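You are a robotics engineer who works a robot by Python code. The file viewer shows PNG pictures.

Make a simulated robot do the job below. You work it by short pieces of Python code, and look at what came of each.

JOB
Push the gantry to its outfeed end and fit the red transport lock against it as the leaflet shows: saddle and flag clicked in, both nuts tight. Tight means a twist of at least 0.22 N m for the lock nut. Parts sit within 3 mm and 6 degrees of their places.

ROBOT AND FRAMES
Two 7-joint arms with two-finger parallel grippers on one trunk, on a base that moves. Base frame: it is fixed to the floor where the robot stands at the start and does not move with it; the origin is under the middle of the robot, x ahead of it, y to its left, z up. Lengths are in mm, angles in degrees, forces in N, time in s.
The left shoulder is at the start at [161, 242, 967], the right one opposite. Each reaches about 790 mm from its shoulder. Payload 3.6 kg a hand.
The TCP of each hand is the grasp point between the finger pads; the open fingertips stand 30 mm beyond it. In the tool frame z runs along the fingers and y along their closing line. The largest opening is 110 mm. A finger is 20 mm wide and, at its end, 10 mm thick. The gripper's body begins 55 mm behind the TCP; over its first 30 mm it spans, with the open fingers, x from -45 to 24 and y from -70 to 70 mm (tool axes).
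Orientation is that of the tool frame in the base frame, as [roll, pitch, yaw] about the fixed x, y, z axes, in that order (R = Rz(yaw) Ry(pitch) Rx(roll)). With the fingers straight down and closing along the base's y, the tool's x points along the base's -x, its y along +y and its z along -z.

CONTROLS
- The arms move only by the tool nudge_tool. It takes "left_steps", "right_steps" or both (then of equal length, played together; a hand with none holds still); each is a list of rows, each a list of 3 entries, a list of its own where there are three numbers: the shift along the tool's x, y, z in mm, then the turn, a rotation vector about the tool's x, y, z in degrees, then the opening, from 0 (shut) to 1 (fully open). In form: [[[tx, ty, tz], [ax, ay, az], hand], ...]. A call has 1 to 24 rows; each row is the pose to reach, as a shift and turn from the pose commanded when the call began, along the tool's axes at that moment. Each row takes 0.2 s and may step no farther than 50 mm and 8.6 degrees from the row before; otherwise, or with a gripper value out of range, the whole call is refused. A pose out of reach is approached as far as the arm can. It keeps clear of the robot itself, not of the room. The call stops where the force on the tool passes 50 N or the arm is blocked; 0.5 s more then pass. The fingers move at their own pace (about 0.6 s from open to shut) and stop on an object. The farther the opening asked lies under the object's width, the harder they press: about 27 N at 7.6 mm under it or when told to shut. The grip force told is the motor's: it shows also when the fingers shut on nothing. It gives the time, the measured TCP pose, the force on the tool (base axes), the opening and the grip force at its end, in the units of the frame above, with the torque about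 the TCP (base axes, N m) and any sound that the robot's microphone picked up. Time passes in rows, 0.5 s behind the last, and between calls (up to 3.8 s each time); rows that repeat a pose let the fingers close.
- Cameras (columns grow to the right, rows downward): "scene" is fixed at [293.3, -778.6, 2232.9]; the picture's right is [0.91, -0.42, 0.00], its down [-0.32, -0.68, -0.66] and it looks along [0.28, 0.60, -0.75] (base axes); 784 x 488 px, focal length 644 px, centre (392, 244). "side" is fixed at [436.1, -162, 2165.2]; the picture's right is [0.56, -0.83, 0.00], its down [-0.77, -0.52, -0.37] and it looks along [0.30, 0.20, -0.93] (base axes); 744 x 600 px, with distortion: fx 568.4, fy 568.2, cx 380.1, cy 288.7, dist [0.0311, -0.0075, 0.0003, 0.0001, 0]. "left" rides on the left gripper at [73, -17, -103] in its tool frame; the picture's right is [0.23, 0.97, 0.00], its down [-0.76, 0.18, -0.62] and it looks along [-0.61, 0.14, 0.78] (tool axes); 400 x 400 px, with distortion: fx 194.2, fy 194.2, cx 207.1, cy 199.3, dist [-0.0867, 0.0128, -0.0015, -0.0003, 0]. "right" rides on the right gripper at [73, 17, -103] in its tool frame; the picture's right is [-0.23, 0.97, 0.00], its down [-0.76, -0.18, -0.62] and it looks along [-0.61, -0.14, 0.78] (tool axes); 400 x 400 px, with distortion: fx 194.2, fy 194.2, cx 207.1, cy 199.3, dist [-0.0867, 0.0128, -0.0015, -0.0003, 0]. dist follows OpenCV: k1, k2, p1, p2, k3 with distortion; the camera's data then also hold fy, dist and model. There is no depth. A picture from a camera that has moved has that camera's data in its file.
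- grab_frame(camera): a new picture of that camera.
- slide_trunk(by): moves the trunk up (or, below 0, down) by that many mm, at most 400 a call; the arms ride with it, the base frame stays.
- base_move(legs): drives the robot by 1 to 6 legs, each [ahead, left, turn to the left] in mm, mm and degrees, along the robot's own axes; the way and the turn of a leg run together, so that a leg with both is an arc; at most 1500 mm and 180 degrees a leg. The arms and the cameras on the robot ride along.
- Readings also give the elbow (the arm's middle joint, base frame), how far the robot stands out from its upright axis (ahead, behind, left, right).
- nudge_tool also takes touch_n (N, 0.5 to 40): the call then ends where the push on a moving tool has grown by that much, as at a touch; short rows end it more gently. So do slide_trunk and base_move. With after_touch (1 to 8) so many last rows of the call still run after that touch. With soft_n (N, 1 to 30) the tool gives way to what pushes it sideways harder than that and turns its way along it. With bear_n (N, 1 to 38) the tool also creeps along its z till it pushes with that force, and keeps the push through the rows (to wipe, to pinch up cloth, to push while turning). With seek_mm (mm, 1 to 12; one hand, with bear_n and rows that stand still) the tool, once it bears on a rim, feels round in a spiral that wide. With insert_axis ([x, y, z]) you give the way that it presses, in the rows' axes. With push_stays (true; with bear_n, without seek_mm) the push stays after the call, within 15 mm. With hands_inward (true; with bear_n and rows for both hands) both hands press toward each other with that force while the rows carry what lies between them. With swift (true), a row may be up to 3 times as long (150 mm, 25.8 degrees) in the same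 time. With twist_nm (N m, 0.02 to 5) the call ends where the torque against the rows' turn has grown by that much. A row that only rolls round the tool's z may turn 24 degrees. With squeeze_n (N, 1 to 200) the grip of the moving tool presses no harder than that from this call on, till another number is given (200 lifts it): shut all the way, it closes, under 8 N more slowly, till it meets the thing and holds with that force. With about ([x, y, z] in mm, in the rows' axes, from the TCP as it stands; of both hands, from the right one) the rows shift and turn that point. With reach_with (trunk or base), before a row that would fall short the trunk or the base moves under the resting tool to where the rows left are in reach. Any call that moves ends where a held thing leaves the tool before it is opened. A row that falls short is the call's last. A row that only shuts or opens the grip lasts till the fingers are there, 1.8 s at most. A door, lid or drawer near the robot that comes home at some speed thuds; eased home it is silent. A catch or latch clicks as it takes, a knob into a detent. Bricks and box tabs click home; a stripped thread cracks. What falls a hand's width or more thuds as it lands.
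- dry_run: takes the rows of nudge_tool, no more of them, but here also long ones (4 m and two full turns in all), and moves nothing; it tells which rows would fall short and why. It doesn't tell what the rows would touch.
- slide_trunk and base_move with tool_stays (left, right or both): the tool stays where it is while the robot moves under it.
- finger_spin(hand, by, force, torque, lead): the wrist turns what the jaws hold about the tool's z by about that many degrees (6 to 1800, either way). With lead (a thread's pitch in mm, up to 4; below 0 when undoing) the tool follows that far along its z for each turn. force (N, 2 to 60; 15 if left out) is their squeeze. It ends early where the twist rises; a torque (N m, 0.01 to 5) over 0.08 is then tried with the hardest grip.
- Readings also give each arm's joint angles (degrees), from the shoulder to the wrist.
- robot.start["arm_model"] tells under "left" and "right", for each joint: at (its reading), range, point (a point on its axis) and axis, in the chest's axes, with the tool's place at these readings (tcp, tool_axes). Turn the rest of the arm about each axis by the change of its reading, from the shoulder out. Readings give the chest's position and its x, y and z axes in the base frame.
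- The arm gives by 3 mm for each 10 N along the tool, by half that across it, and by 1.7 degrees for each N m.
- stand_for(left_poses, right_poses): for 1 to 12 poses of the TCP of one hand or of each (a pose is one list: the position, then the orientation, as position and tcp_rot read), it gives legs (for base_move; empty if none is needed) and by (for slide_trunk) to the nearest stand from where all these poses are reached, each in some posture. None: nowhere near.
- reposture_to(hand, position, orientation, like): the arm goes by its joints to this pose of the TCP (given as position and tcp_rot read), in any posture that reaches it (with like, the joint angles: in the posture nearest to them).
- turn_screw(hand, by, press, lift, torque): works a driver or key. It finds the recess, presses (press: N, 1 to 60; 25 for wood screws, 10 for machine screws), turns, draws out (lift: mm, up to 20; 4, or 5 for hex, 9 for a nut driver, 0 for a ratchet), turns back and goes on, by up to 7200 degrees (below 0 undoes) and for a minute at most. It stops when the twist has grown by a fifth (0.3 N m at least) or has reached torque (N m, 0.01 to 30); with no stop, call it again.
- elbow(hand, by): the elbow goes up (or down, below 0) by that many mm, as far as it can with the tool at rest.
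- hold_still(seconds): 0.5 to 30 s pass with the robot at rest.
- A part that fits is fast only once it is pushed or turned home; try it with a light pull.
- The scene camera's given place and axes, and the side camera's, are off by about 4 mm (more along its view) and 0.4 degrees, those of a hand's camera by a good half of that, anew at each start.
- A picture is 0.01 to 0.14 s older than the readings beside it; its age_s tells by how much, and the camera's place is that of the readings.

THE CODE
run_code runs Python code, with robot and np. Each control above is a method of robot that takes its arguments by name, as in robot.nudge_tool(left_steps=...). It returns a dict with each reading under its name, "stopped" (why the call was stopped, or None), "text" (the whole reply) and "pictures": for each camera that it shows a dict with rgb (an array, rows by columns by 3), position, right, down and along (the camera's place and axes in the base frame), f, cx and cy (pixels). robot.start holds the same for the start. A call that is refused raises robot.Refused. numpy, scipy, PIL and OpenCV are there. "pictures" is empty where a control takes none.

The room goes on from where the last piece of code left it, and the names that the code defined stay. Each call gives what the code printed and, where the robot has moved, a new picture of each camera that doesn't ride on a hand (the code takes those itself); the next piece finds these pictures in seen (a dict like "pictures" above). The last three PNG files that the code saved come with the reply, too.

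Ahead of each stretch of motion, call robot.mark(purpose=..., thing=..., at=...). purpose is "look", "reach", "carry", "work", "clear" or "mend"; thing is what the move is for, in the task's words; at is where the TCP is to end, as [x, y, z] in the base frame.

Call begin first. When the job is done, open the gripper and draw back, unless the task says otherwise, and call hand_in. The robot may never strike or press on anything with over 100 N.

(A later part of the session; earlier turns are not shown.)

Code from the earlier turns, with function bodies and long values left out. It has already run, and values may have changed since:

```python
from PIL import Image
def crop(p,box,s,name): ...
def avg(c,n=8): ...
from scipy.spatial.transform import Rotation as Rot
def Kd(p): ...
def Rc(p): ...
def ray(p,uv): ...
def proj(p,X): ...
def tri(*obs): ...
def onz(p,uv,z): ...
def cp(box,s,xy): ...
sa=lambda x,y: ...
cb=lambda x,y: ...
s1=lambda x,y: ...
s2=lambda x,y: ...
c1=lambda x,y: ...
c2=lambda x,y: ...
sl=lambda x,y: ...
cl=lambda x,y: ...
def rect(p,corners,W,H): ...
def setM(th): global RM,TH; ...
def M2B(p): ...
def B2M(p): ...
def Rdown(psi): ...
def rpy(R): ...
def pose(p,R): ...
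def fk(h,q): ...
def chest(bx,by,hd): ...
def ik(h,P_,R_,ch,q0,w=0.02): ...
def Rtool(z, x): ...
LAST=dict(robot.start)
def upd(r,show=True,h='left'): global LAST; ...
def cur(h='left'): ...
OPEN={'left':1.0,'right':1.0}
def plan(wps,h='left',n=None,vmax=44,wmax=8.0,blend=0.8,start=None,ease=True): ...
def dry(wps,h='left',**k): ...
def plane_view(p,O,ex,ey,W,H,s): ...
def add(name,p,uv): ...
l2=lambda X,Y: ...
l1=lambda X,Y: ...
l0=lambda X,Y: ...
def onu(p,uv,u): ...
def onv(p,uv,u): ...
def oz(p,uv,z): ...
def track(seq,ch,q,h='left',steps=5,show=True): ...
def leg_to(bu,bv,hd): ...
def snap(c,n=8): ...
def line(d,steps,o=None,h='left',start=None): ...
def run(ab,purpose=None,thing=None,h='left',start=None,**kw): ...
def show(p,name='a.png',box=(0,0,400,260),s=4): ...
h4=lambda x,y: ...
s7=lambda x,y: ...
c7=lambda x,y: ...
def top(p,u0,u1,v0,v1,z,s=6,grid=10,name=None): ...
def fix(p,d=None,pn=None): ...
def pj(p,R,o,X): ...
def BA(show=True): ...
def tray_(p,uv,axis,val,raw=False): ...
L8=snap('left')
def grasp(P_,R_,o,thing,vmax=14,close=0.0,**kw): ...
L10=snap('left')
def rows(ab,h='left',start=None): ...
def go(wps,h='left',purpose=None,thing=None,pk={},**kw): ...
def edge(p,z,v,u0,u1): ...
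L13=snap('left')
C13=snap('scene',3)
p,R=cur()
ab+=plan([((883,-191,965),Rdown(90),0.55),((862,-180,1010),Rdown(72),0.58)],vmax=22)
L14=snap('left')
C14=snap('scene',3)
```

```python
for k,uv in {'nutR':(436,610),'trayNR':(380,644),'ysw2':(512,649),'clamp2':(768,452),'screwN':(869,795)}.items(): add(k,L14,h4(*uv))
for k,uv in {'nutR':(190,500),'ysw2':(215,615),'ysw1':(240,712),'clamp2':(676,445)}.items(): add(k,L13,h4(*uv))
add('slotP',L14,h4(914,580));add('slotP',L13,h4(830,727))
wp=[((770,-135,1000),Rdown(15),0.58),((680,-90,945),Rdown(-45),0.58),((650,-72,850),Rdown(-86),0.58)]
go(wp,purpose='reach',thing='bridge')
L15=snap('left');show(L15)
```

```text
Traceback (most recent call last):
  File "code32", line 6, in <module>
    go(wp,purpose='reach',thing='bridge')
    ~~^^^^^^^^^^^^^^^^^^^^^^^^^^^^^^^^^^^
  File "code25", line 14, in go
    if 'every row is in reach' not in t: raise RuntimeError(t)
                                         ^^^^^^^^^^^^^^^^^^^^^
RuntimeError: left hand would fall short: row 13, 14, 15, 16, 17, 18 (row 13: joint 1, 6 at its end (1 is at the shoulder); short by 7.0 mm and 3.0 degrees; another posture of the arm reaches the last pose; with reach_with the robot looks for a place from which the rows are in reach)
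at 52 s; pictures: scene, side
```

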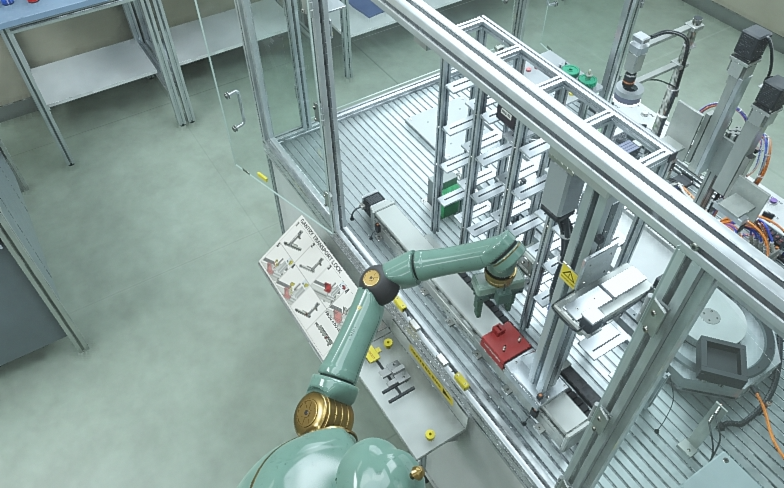

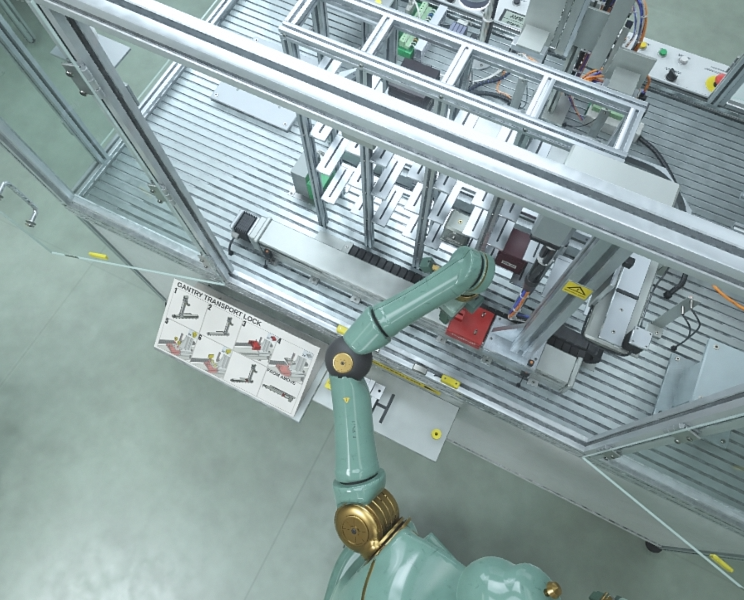

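```python
def Rl(psi,lu=0,lv=0):
    """fingers down, body leaning toward +u by lu and +v by lv degrees"""
    return Rot.from_rotvec(np.radians(M2B((-lv,lu,0)))).as_matrix()@Rdown(psi)
wp=[((780,-140,965),Rl(20,-8,5),0.58),((690,-95,915),Rl(-40,-10,5),0.58),((655,-72,835),Rl(-88,-5,0),0.58)]
go(wp,purpose='reach',thing='bridge')
L15=snap('left');show(L15)
```

```text
stopped: None | t 56.8 | M pos [654.1 -74.3 836.2] | z [0.084, 0.003, -0.996] x [0.037, -0.999, 0.0]
  F(M) [-0.2 -0.4 -0.5] Mom [-0.0, -0.02, -0.01] w 63.3 gf 0.0 q [132.5, 109.4, -90.5, 135.9, -132.3, 129.7, -88.3] elb [430.7 111.2 938.2]
  extra {"left joints allow a turn about the tool's z of": [90.0, -280.0]}
at 57 s; pictures: scene, side, a.png
```

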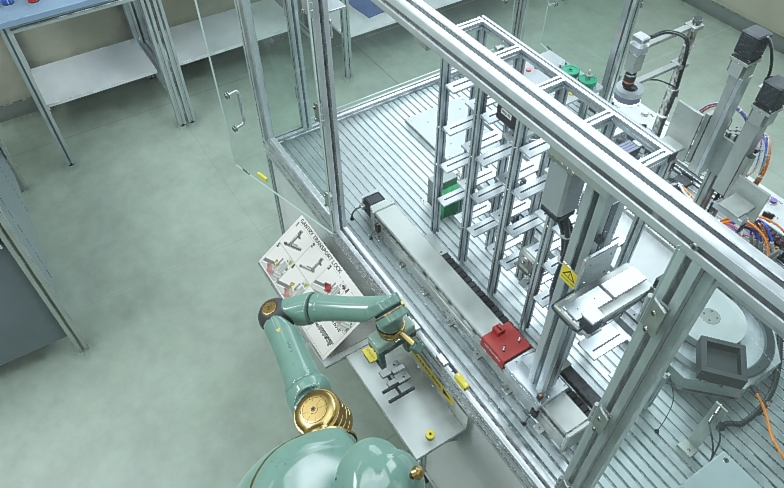

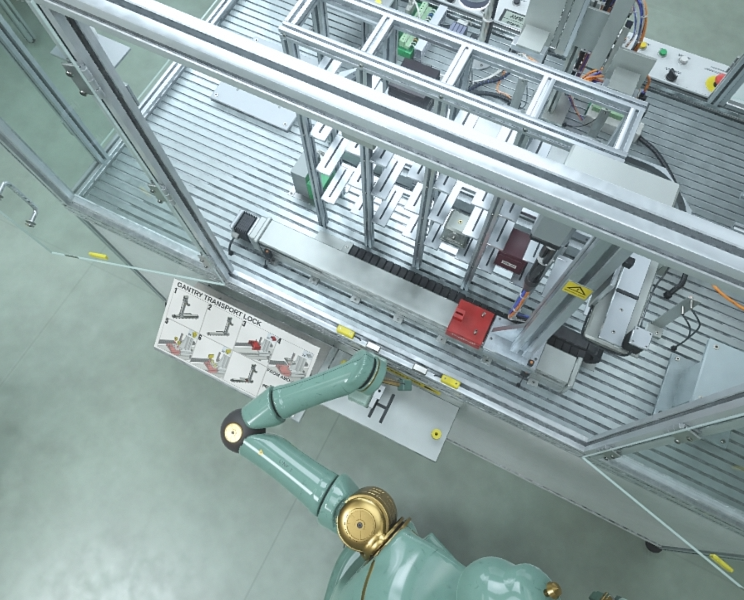

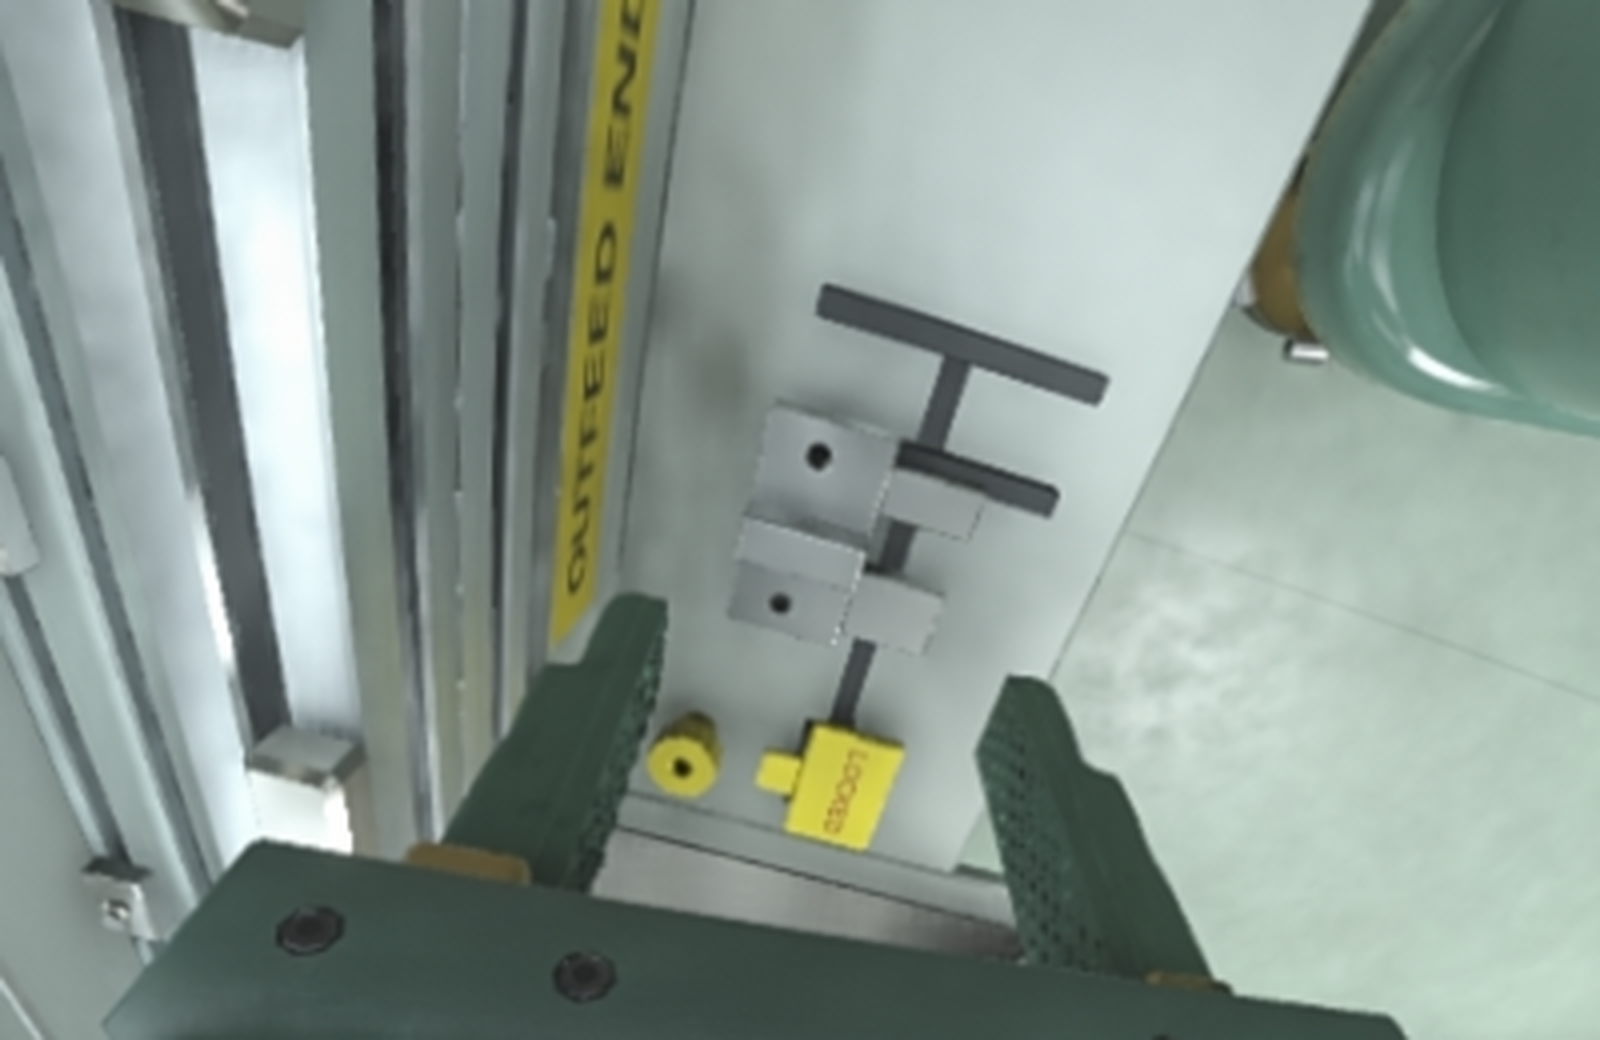

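```python
L15=snap('left',24);S15=snap('side',4);C15=snap('scene',4)
crop(L15,(170,90,270,180),12,'a.png')
crop(L14,(45,10,115,80),14,'b.png')
a=Image.fromarray(L8['rgb']).crop((160,195,240,240)).resize((1120,630),Image.LANCZOS);b=Image.fromarray(L10['rgb']).crop((100,150,180,195)).resize((1120,630),Image.LANCZOS)
Image.fromarray(np.vstack([a,b])).save('c.png')
```

```text
at 57 s; pictures: a.png, b.png, c.png
```

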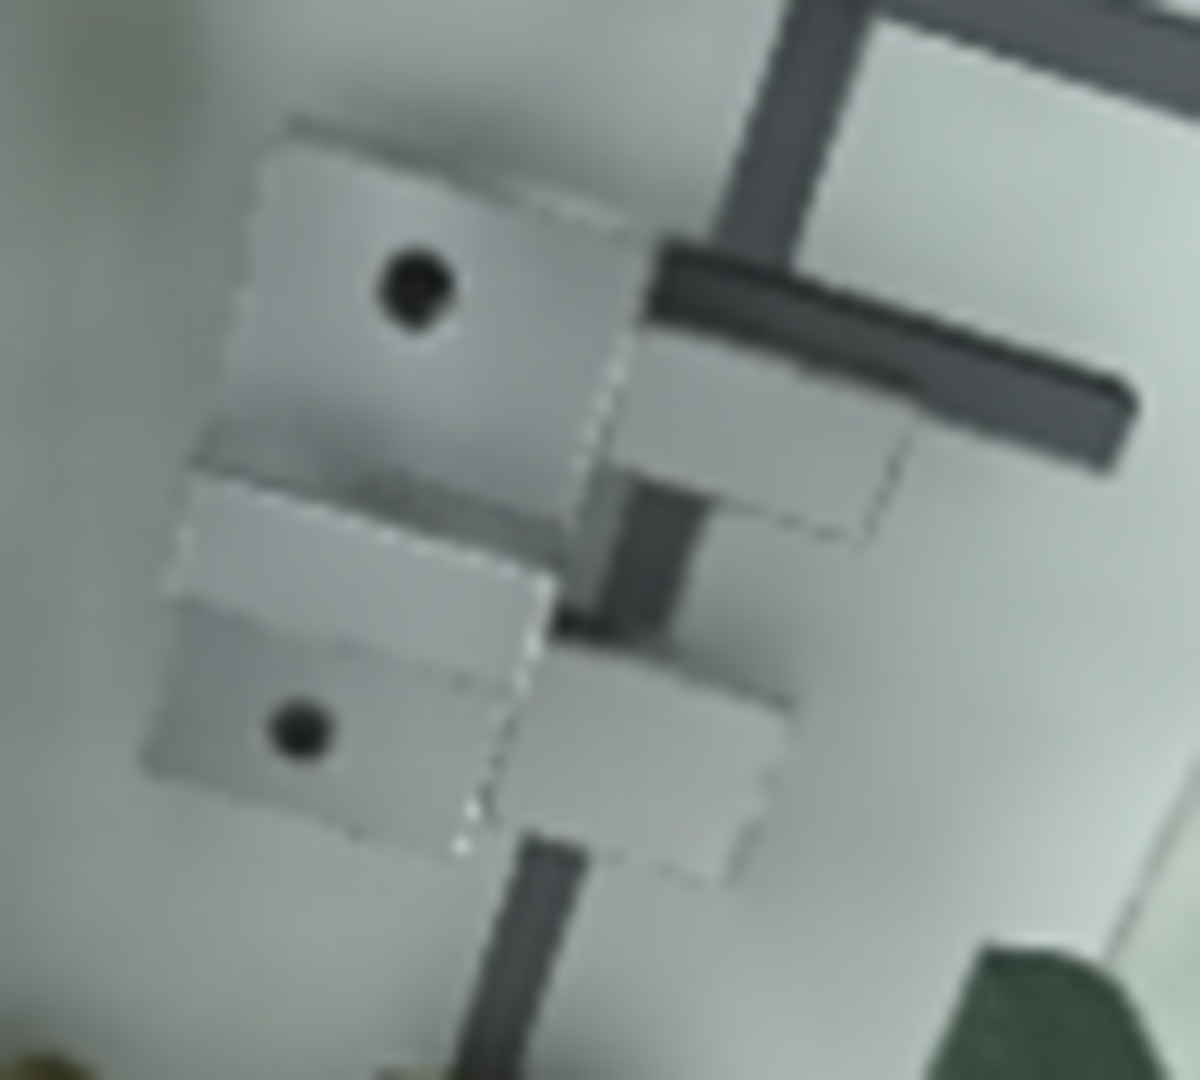

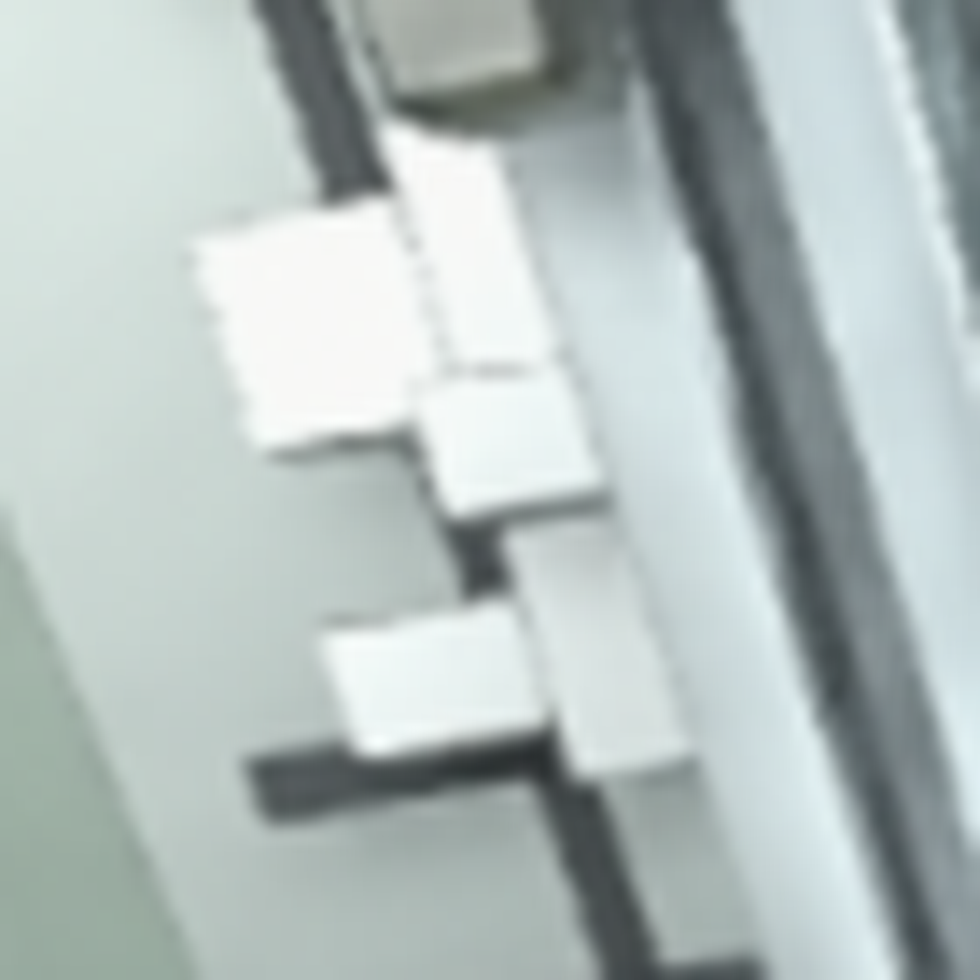

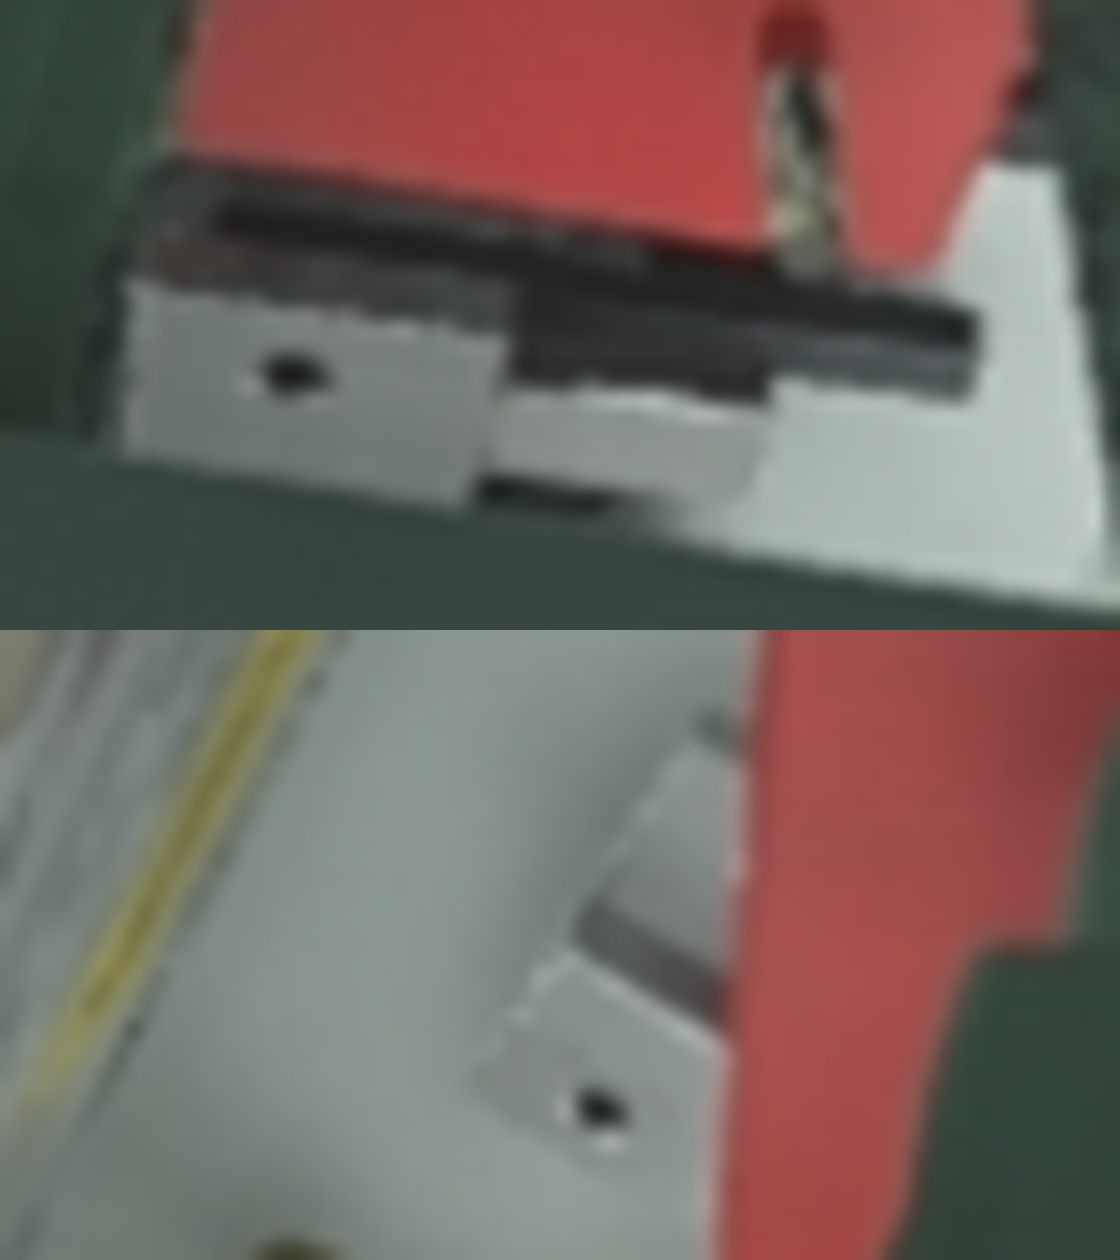

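```python
a15=lambda x,y:cp((170,90),12,(x,y));a14=lambda x,y:cp((45,10),14,(x,y));a8=lambda x,y:cp((160,195),14,(x,y));a10=lambda x,y:cp((100,150),14,(x,y-630))
add('holeR',L15,a15(416,290));add('holeL',L15,a15(300,731));add('nutL',L15,h4(682,767))
def addm(k,*o):
    for p,uv in o:add(k,p,uv)
addm('brNR',(L15,a15(650,255)),(L14,a14(578,780)),(L8,a8(510,340)))
addm('brFR',(L15,a15(273,148)),(L8,a8(128,282)),(L10,a10(692,742)))
addm('brNL',(L15,a15(462,862)),(L14,a14(383,122)))
addm('brFL',(L15,a15(140,772)),(L10,a10(468,1090)))
addm('ribNR',(L15,a15(556,575)),(L14,a14(452,520)))
addm('ribNL',(L15,a15(520,700)),(L14,a14(413,385)))
addm('ribFR',(L15,a15(193,470)),(L10,a10(570,952)))
addm('prRo',(L15,a15(915,412)),(L14,a14(362,758)),(L8,a8(772,408)))
addm('prRi',(L15,a15(862,540)),(L14,a14(320,636)))
addm('prLi',(L15,a15(790,722)),(L14,a14(257,452)))
addm('prLo',(L15,a15(728,885)),(L14,a14(192,243)))
addm('barN',(L15,a15(1108,478)),(L14,a14(243,762)),(L8,a8(968,403)))
ks=['holeR','holeL','brNR','brFR','brNL','brFL','ribNR','ribNL','ribFR','prRo','prRi','prLi','prLo','barN','nutL','nutR','slotP','screwN','trayNR']
X=BA(ks)
top(L15,600,720,-130,-10,712,9,name='a.png');
top(L14,830,940,-300,-170,889.5,9,name='b.png');top(S15,830,940,-300,-170,889.5,9,name='c.png');
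```

```text
side [2.68, 0.99, -0.11, 0.03, 0.15, 0.04] sd [2.87, 2.88, 1.67, 0.12, 0.11, 0.07]
scene [2.14, 1.28, -2.59, 0.04, -0.31, 0.28] sd [3.19, 3.13, 2.43, 0.1, 0.1, 0.08]
left [0.69, -0.99, 1.48, 0.25, -0.01, 0.02] sd [0.42, 0.46, 0.4, 0.08, 0.07, 0.06]
nutL [692.2  19.4 724.5] sd [0.5 0.9 1.4] [0.2, 0.2, 0.1, 0.7, 0.4]
nutR [ 637.8 -263.5  722.7] sd [0.4 0.3 1. ] [0.2, 0.4, 0.2, 0.2, 0.3, 0.2, 0.2, 0.7, 0.2]
holeL [673.3 -41.1 709.2] sd [0.5 1.1 2.1] [0.3, 0.4, 0.3, 0.6]
holeR [672.7 -89.3 713.5] sd [0.4 0.6 1.3] [0.2, 0.1, 0.2, 0.4, 0.1]
trayNR [ 579.9 -290.3  697.8] sd [0.5 0.4 1.1] [0.2, 0.3, 0.1, 0.7, 0.5, 0.4, 0.6, 0.0, 0.6]
screwN [ 867.2 -283.3  887.8] sd [0.5 0.5 1. ] [0.2, 0.4, 0.1, 0.3]
slotP [ 884.2 -194.2  905.6] sd [0.7 1.6 3. ] [0.2, 0.1]
brNR [652.8 -98.5 714.2] sd [0.5 0.5 1.2] [0.3, 0.3, 0.4]
brFR [688.7 -97.3 712.5] sd [0.5 0.7 1.4] [0.3, 0.7, 0.3]
brNL [652.8 -30.6 705.8] sd [0.7 0.8 1.9] [0.2, 0.2]
brFL [688.6 -32.6 709.4] sd [0.5 2.  3.4] [0.1, 0.2]
ribNR [653.3 -70.6 723.1] sd [0.6 0.7 1.9] [0.2, 0.2]
ribNL [653.  -56.9 720.8] sd [0.6 0.7 1.9] [0.2, 0.2]
ribFR [687.8 -71.3 725.7] sd [0.5 1.2 2.6] [0.1, 0.2]
prRo [624.8 -91.9 712.2] sd [0.6 0.6 1.3] [0.3, 0.3, 0.2]
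prRi [625.4 -78.9 712.8] sd [0.8 0.7 2.2] [0.0, 0.0]
prLi [625.7 -59.2 712.1] sd [0.8 0.7 2.1] [0.1, 0.2]
prLo [624.9 -38.  707.7] sd [0.9 0.8 2.1] [0.1, 0.1]
barN [603.3 -89.7 705. ] sd [0.7 0.6 1.3] [0.2, 0.2, 0.3]
at 57 s; pictures: a.png, b.png, c.png
```

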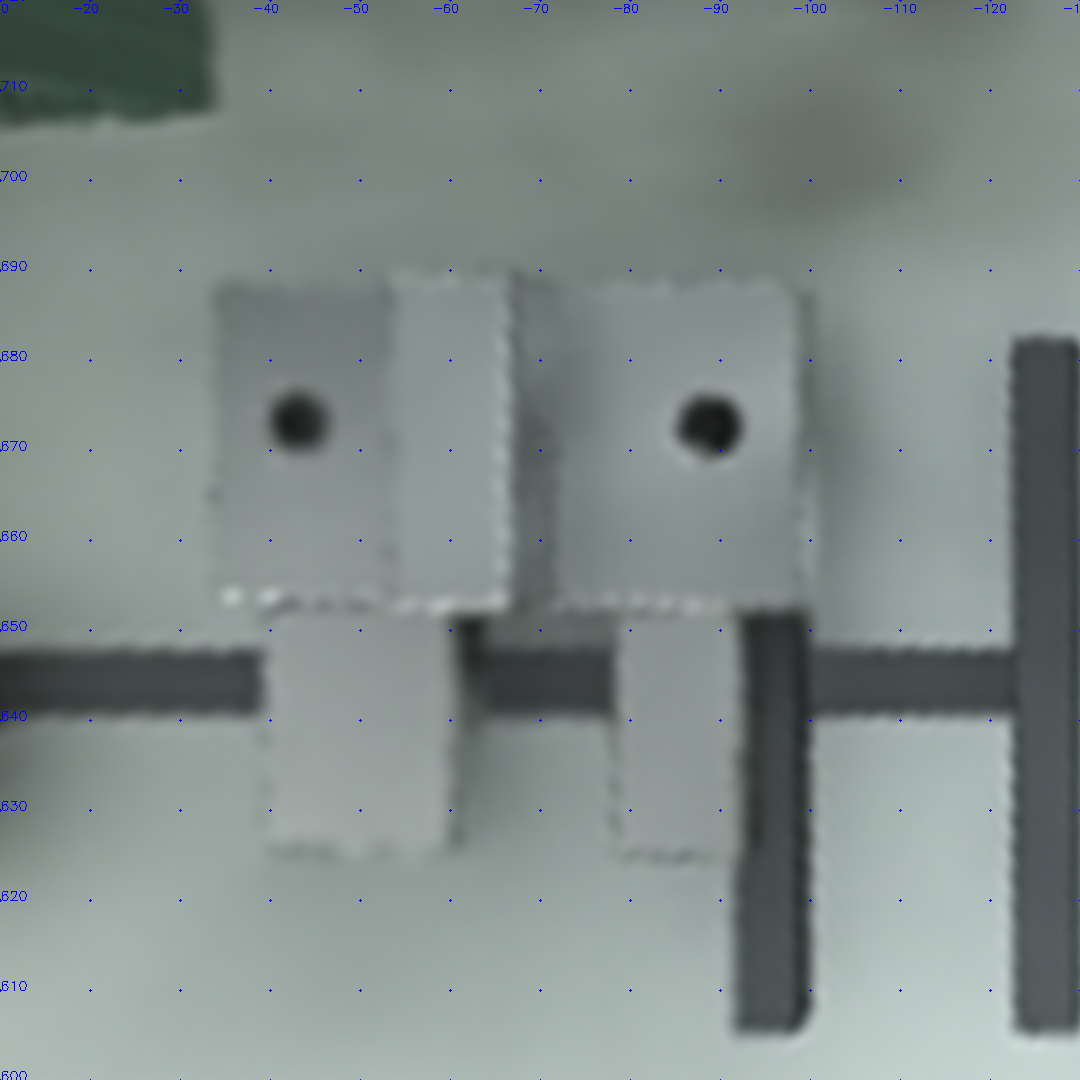

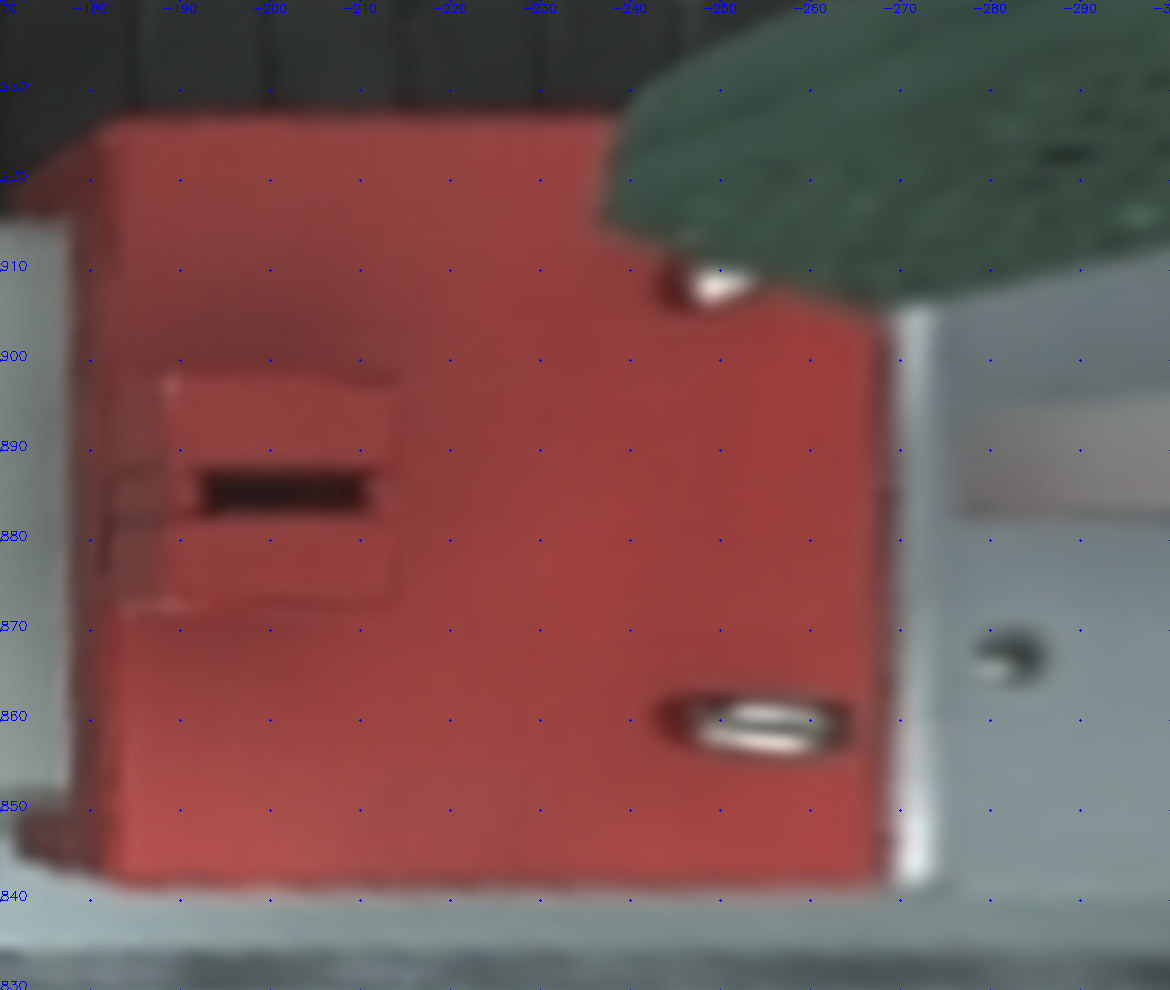

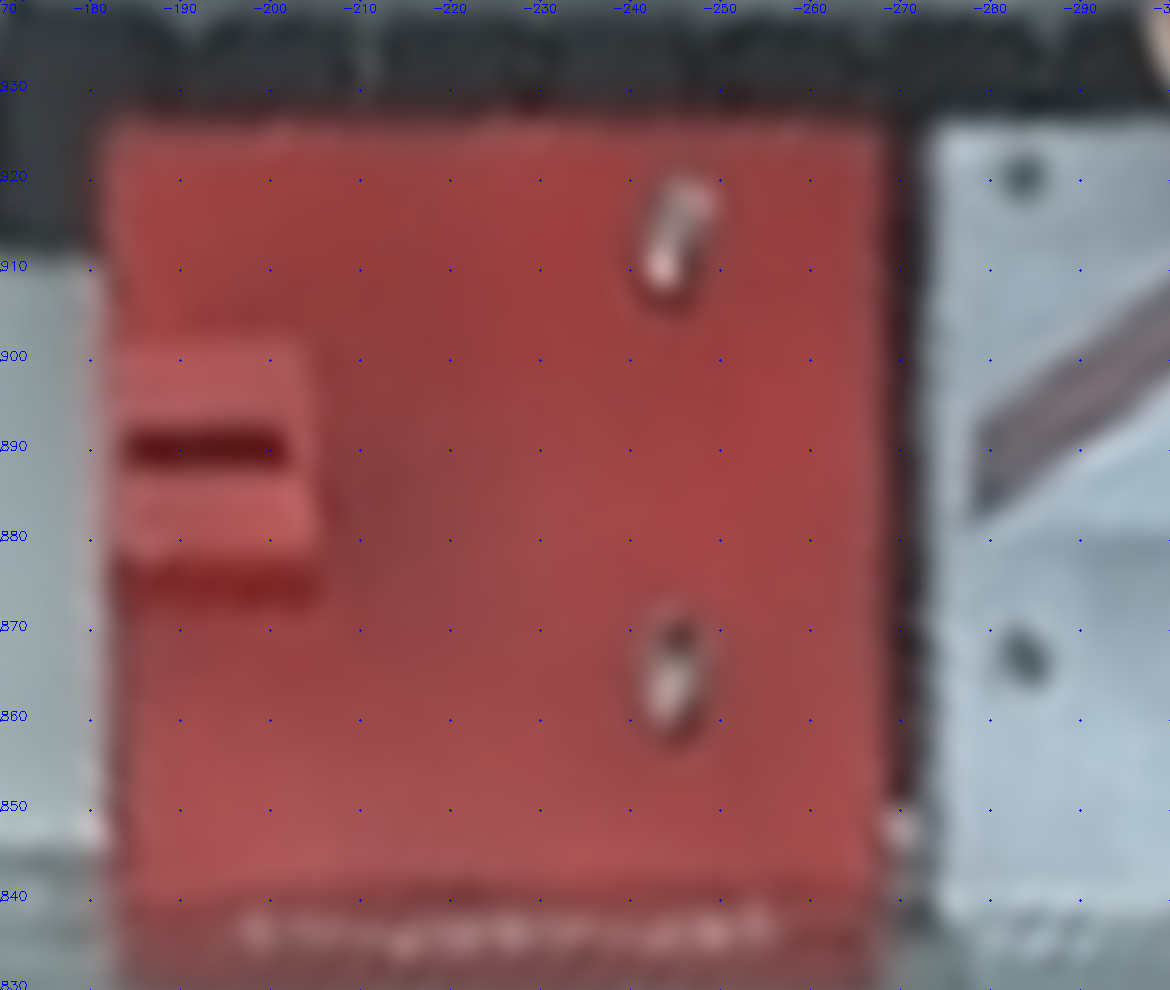

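```python
def tcp_for(tip,R,d=30): return np.array(tip,float)-B2M(R[:,2])*d
Rb=Rl(-90,-3,14.5);Pb=tcp_for((669.8,-65.7,714),Rb);print(Pb)
go([(tcp_for((669,-65.7,714),Rb,56),Rb,0.47)],purpose='reach',thing='bridge',pk=dict(vmax=18,wmax=4))
L16=snap('left',16);show(L16)
```

```text
[668.2 -58.2 743. ]
stopped: None | t 58.8 | M pos [667.2 -50.4 768.3] | z [0.056, -0.251, -0.966] x [-0.014, -0.968, 0.25]
  F(M) [-0.6  0.1 -0.3] Mom [0.0, 0.02, -0.01] w 50.2 gf 0.0 q [137.0, 118.0, -105.9, 125.9, -120.2, 109.6, -96.0] elb [391.3 110.3 904.7]
  extra {"left joints allow a turn about the tool's z of": [80.0, -280.0]}
at 59 s; pictures: scene, side, a.png
```

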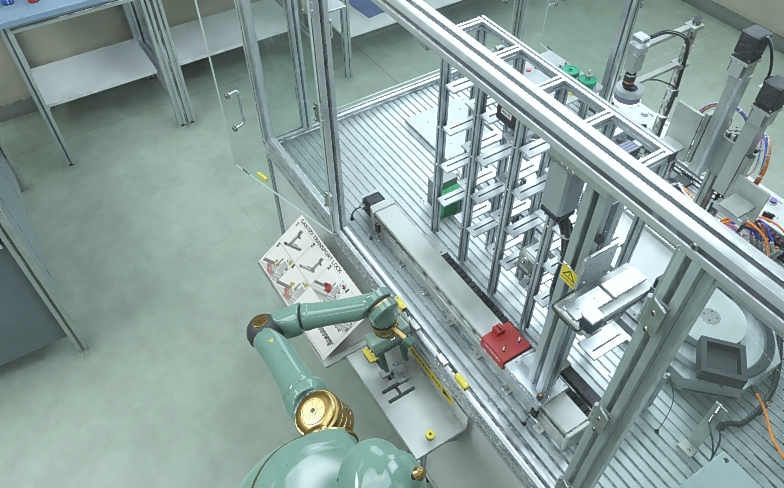

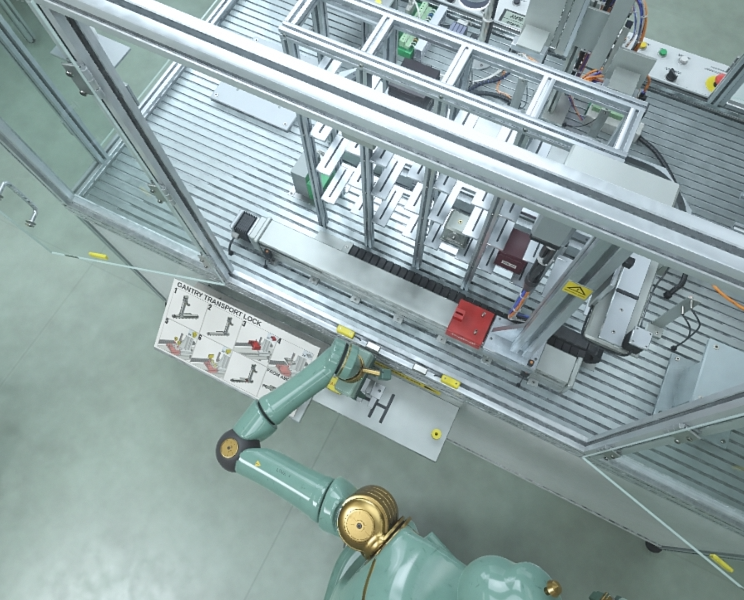

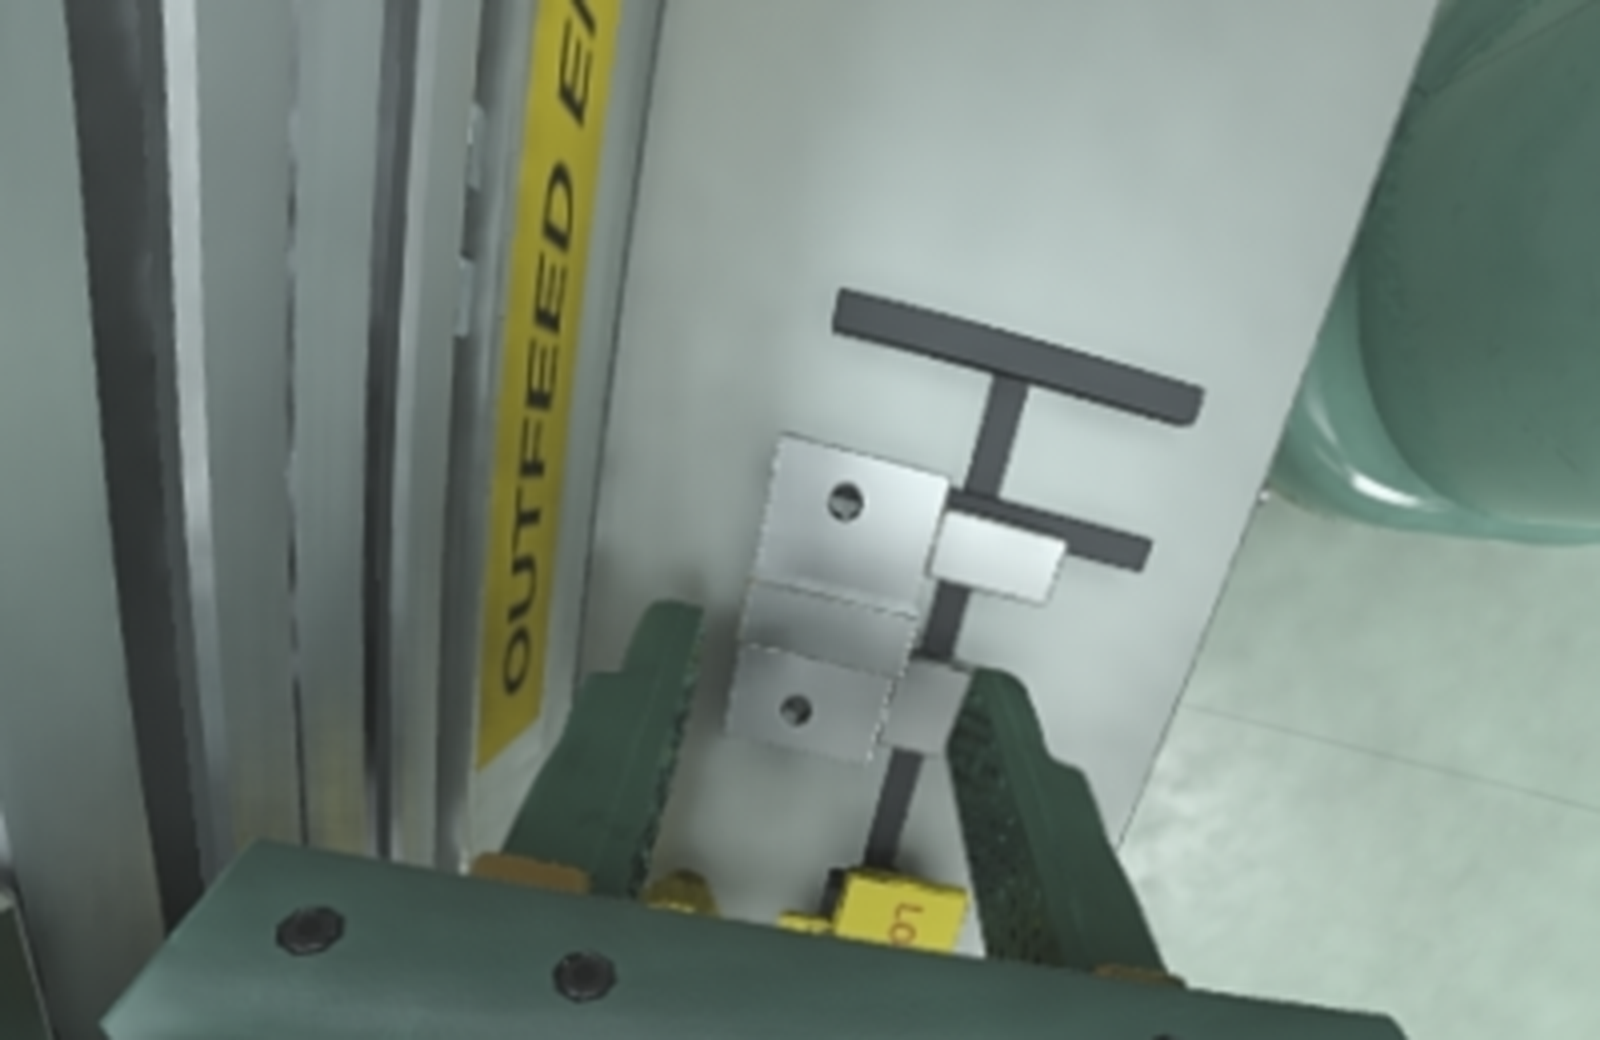

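```python
for k,uv in {'holeR':(846,501),'holeL':(796,710),'brFR':(782,435),'brNR':(949,480),'brNL':(870,764),'brFL':(724,728),'ribFR':(751,583),'ribNR':(919,617),'ribNL':(899,680),'prRo':(1067,541),'prRi':(1047,604),'barN':(1142,573)}.items(): add(k,L16,h4(*uv))
addm('ribFL',(L16,h4(741,643)),(L15,a15(165,598)))
X=BA(ks+['ribFL'])
```

```text
side [2.61, 1.16, 0.08, 0.04, 0.15, 0.03] sd [2.86, 2.88, 1.66, 0.12, 0.11, 0.07]
scene [2.25, 1.32, -2.12, 0.05, -0.31, 0.26] sd [3.2, 3.13, 2.4, 0.1, 0.1, 0.08]
left [0.53, -0.85, 1.35, 0.25, 0.0, 0.01] sd [0.4, 0.45, 0.39, 0.08, 0.07, 0.06]
nutL [692.1  19.3 724.7] sd [0.5 0.9 1.4] [0.2, 0.2, 0.2, 0.7, 0.5]
nutR [ 637.8 -263.5  723.1] sd [0.4 0.3 1. ] [0.2, 0.4, 0.2, 0.2, 0.3, 0.2, 0.2, 0.7, 0.2]
holeL [673.3 -41.5 709.7] sd [0.4 0.8 1.9] [0.3, 0.5, 0.3, 0.5, 0.1]
holeR [672.6 -89.5 714.1] sd [0.3 0.4 1. ] [0.2, 0.1, 0.2, 0.3, 0.1, 0.0]
trayNR [ 580.  -290.3  698.2] sd [0.5 0.4 1. ] [0.2, 0.3, 0.1, 0.7, 0.4, 0.4, 0.7, 0.0, 0.5]
screwN [ 867.1 -283.2  888.1] sd [0.5 0.5 0.9] [0.2, 0.4, 0.1, 0.3]
slotP [ 884.  -194.2  905.9] sd [0.7 1.6 3. ] [0.2, 0.1]
brNR [652.8 -98.5 714.4] sd [0.4 0.4 1. ] [0.1, 0.4, 0.5, 0.2]
brFR [688.3 -98.8 715. ] sd [0.4 0.4 1.1] [0.9, 1.0, 0.3, 0.4]
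brNL [652.6 -30.9 706.1] sd [0.6 0.7 1.8] [0.2, 0.3, 0.1]
brFL [688.7 -33.9 711.3] sd [0.4 1.2 2.4] [0.3, 0.3, 0.3]
ribNR [653.1 -71.  723.6] sd [0.5 0.5 1.7] [0.2, 0.2, 0.2]
ribNL [653.1 -56.8 721. ] sd [0.5 0.6 1.8] [0.2, 0.3, 0.3]
ribFR [688.  -70.4 723.9] sd [0.4 0.6 1.8] [0.3, 0.3, 0.2]
prRo [624.8 -92.4 713.1] sd [0.5 0.4 1.1] [0.4, 0.1, 0.2, 0.2]
prRi [624.9 -78.9 712.9] sd [0.8 0.5 2. ] [0.4, 0.1, 0.4]
prLi [625.6 -59.4 712.5] sd [0.8 0.7 2.1] [0.1, 0.1]
prLo [624.8 -38.2 708.1] sd [0.8 0.8 2. ] [0.1, 0.1]
barN [603.2 -89.9 705.4] sd [0.6 0.4 1.1] [0.1, 0.2, 0.2, 0.1]
ribFL [688.  -57.4 722.6] sd [0.4 1.2 3.8] [0.2, 0.3]
at 59 s; pictures: none, as the robot has not moved
```

```python
r=go([(tcp_for((669.8,-65.7,714.3),Rb),Rb,0.46)],purpose='reach',thing='bridge',pk=dict(vmax=5,ease=False),touch_n=6)
print('tip',B2M(cur()[0]+30*cur()[1][:,2]))
if not r['stopped']:
    p,R=cur();r=run([(p,R,0.0)])
L17=snap('left',12);show(L17)
```

```text
stopped: stopped in row 6 (left hand): the force on the tool changed by as much as was asked; the commanded pose now lies on the row's line, as far along as the tool got | t 60.7 | M pos [667.5 -57.3 747. ] | z [0.051, -0.254, -0.966] x [-0.005, -0.967, 0.254]
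  F(M) [ 0.2 -0.3  2.2] Mom [0.01, 0.12, -0.02] w 50.2 gf 0.0 q [137.6, 117.7, -111.5, 126.0, -120.4, 104.4, -92.6] elb [395.4 106.8 900.4]
  extra {"left joints allow a turn about the tool's z of": [80.0, -280.0], 'stopped in row 6 (left hand)': "the force on the tool changed by as much as was asked; the commanded pose now lies on the row's line, as far along as the tool got"}
tip [669.1 -64.9 718. ]
at 61 s; pictures: scene, side, a.png
```

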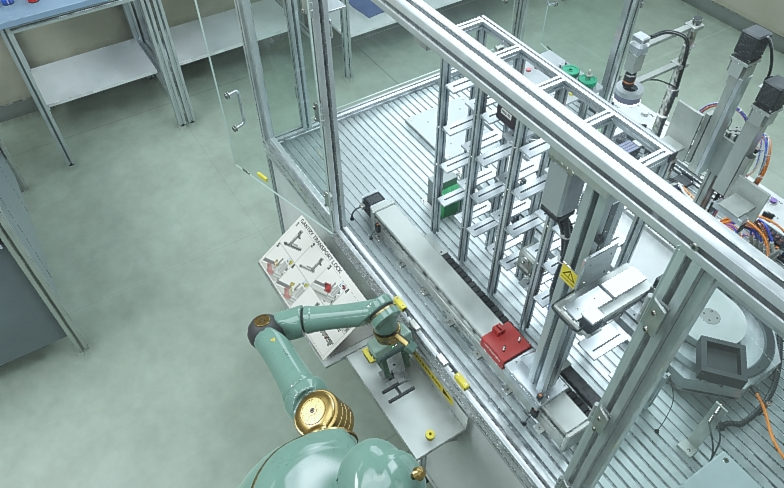

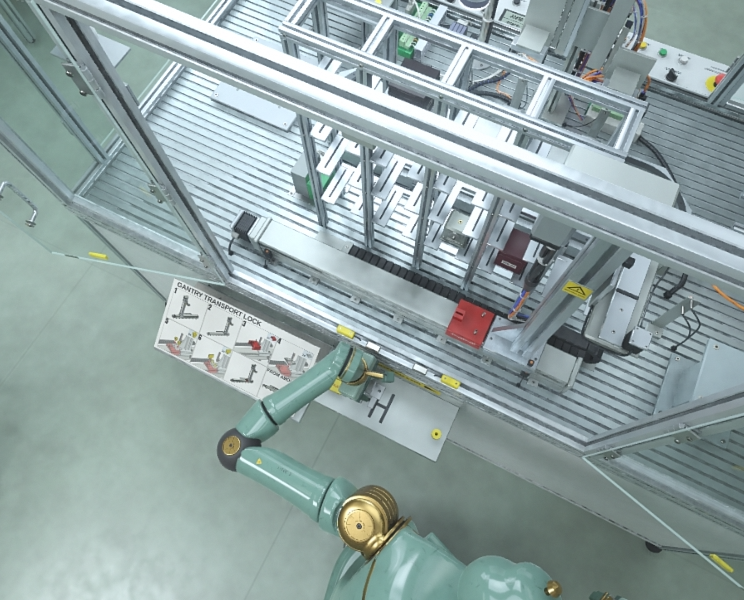

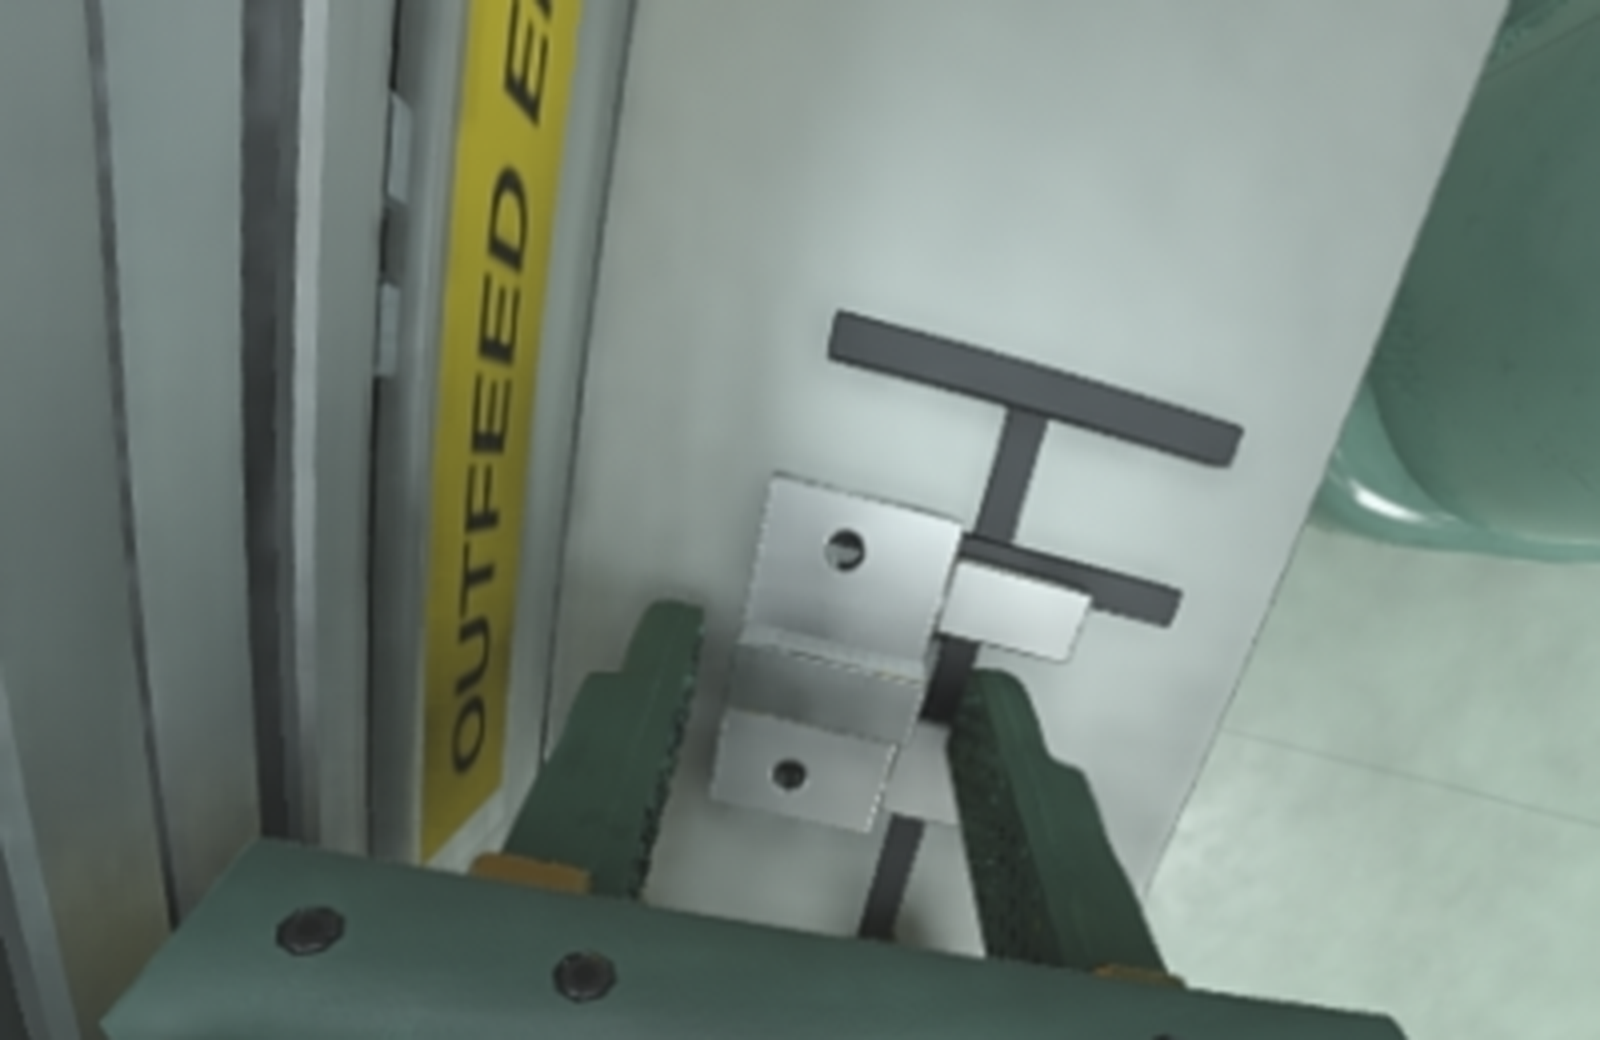

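```python
p,R=cur();r=run([(p,R,0.0)],'reach','bridge')
L18=snap('left',12);show(L18,'a.png')
if 30<LAST['left_gripper_width']<38:
    P0=B2M(cur()[0])
    go([(P0+[-3,4,40],Rb,0),((662,-65,860),Rl(-80,-8,10),0)],purpose='carry',thing='bridge',pk=dict(vmax=22))
    L19=snap('left',16);show(L19,'b.png')
```

```text
stopped: None | t 61.9 | M pos [668.  -56.5 746.2] | z [0.048, -0.254, -0.966] x [-0.002, -0.967, 0.254]
  F(M) [ 0.   0.8 -0.1] Mom [-0.01, 0.02, -0.01] w 35.2 gf 26.8 q [137.4, 117.5, -111.4, 125.8, -120.3, 104.5, -92.6] elb [392.1 108.1 903.1]
  extra {'left_mean force': [-0.16, 0.23, 0.64], 'right_mean force': [0.12, -0.18, 0.04], "left joints allow a turn about the tool's z of": [80.0, -280.0]}
stopped: None | t 63.9 | M pos [660.6 -64.8 860.1] | z [0.142, -0.17, -0.975] x [0.162, -0.968, 0.193]
  F(M) [-0.7  0.6 -0.3] Mom [-0.0, -0.03, 0.02] w 35.2 gf 27.7 q [135.1, 113.2, -85.9, 131.0, -122.2, 125.7, -84.0] elb [413.9 112.3 928.1]
  extra {"left joints allow a turn about the tool's z of": [90.0, -270.0]}
at 64 s; pictures: scene, side, a.png, b.png
```

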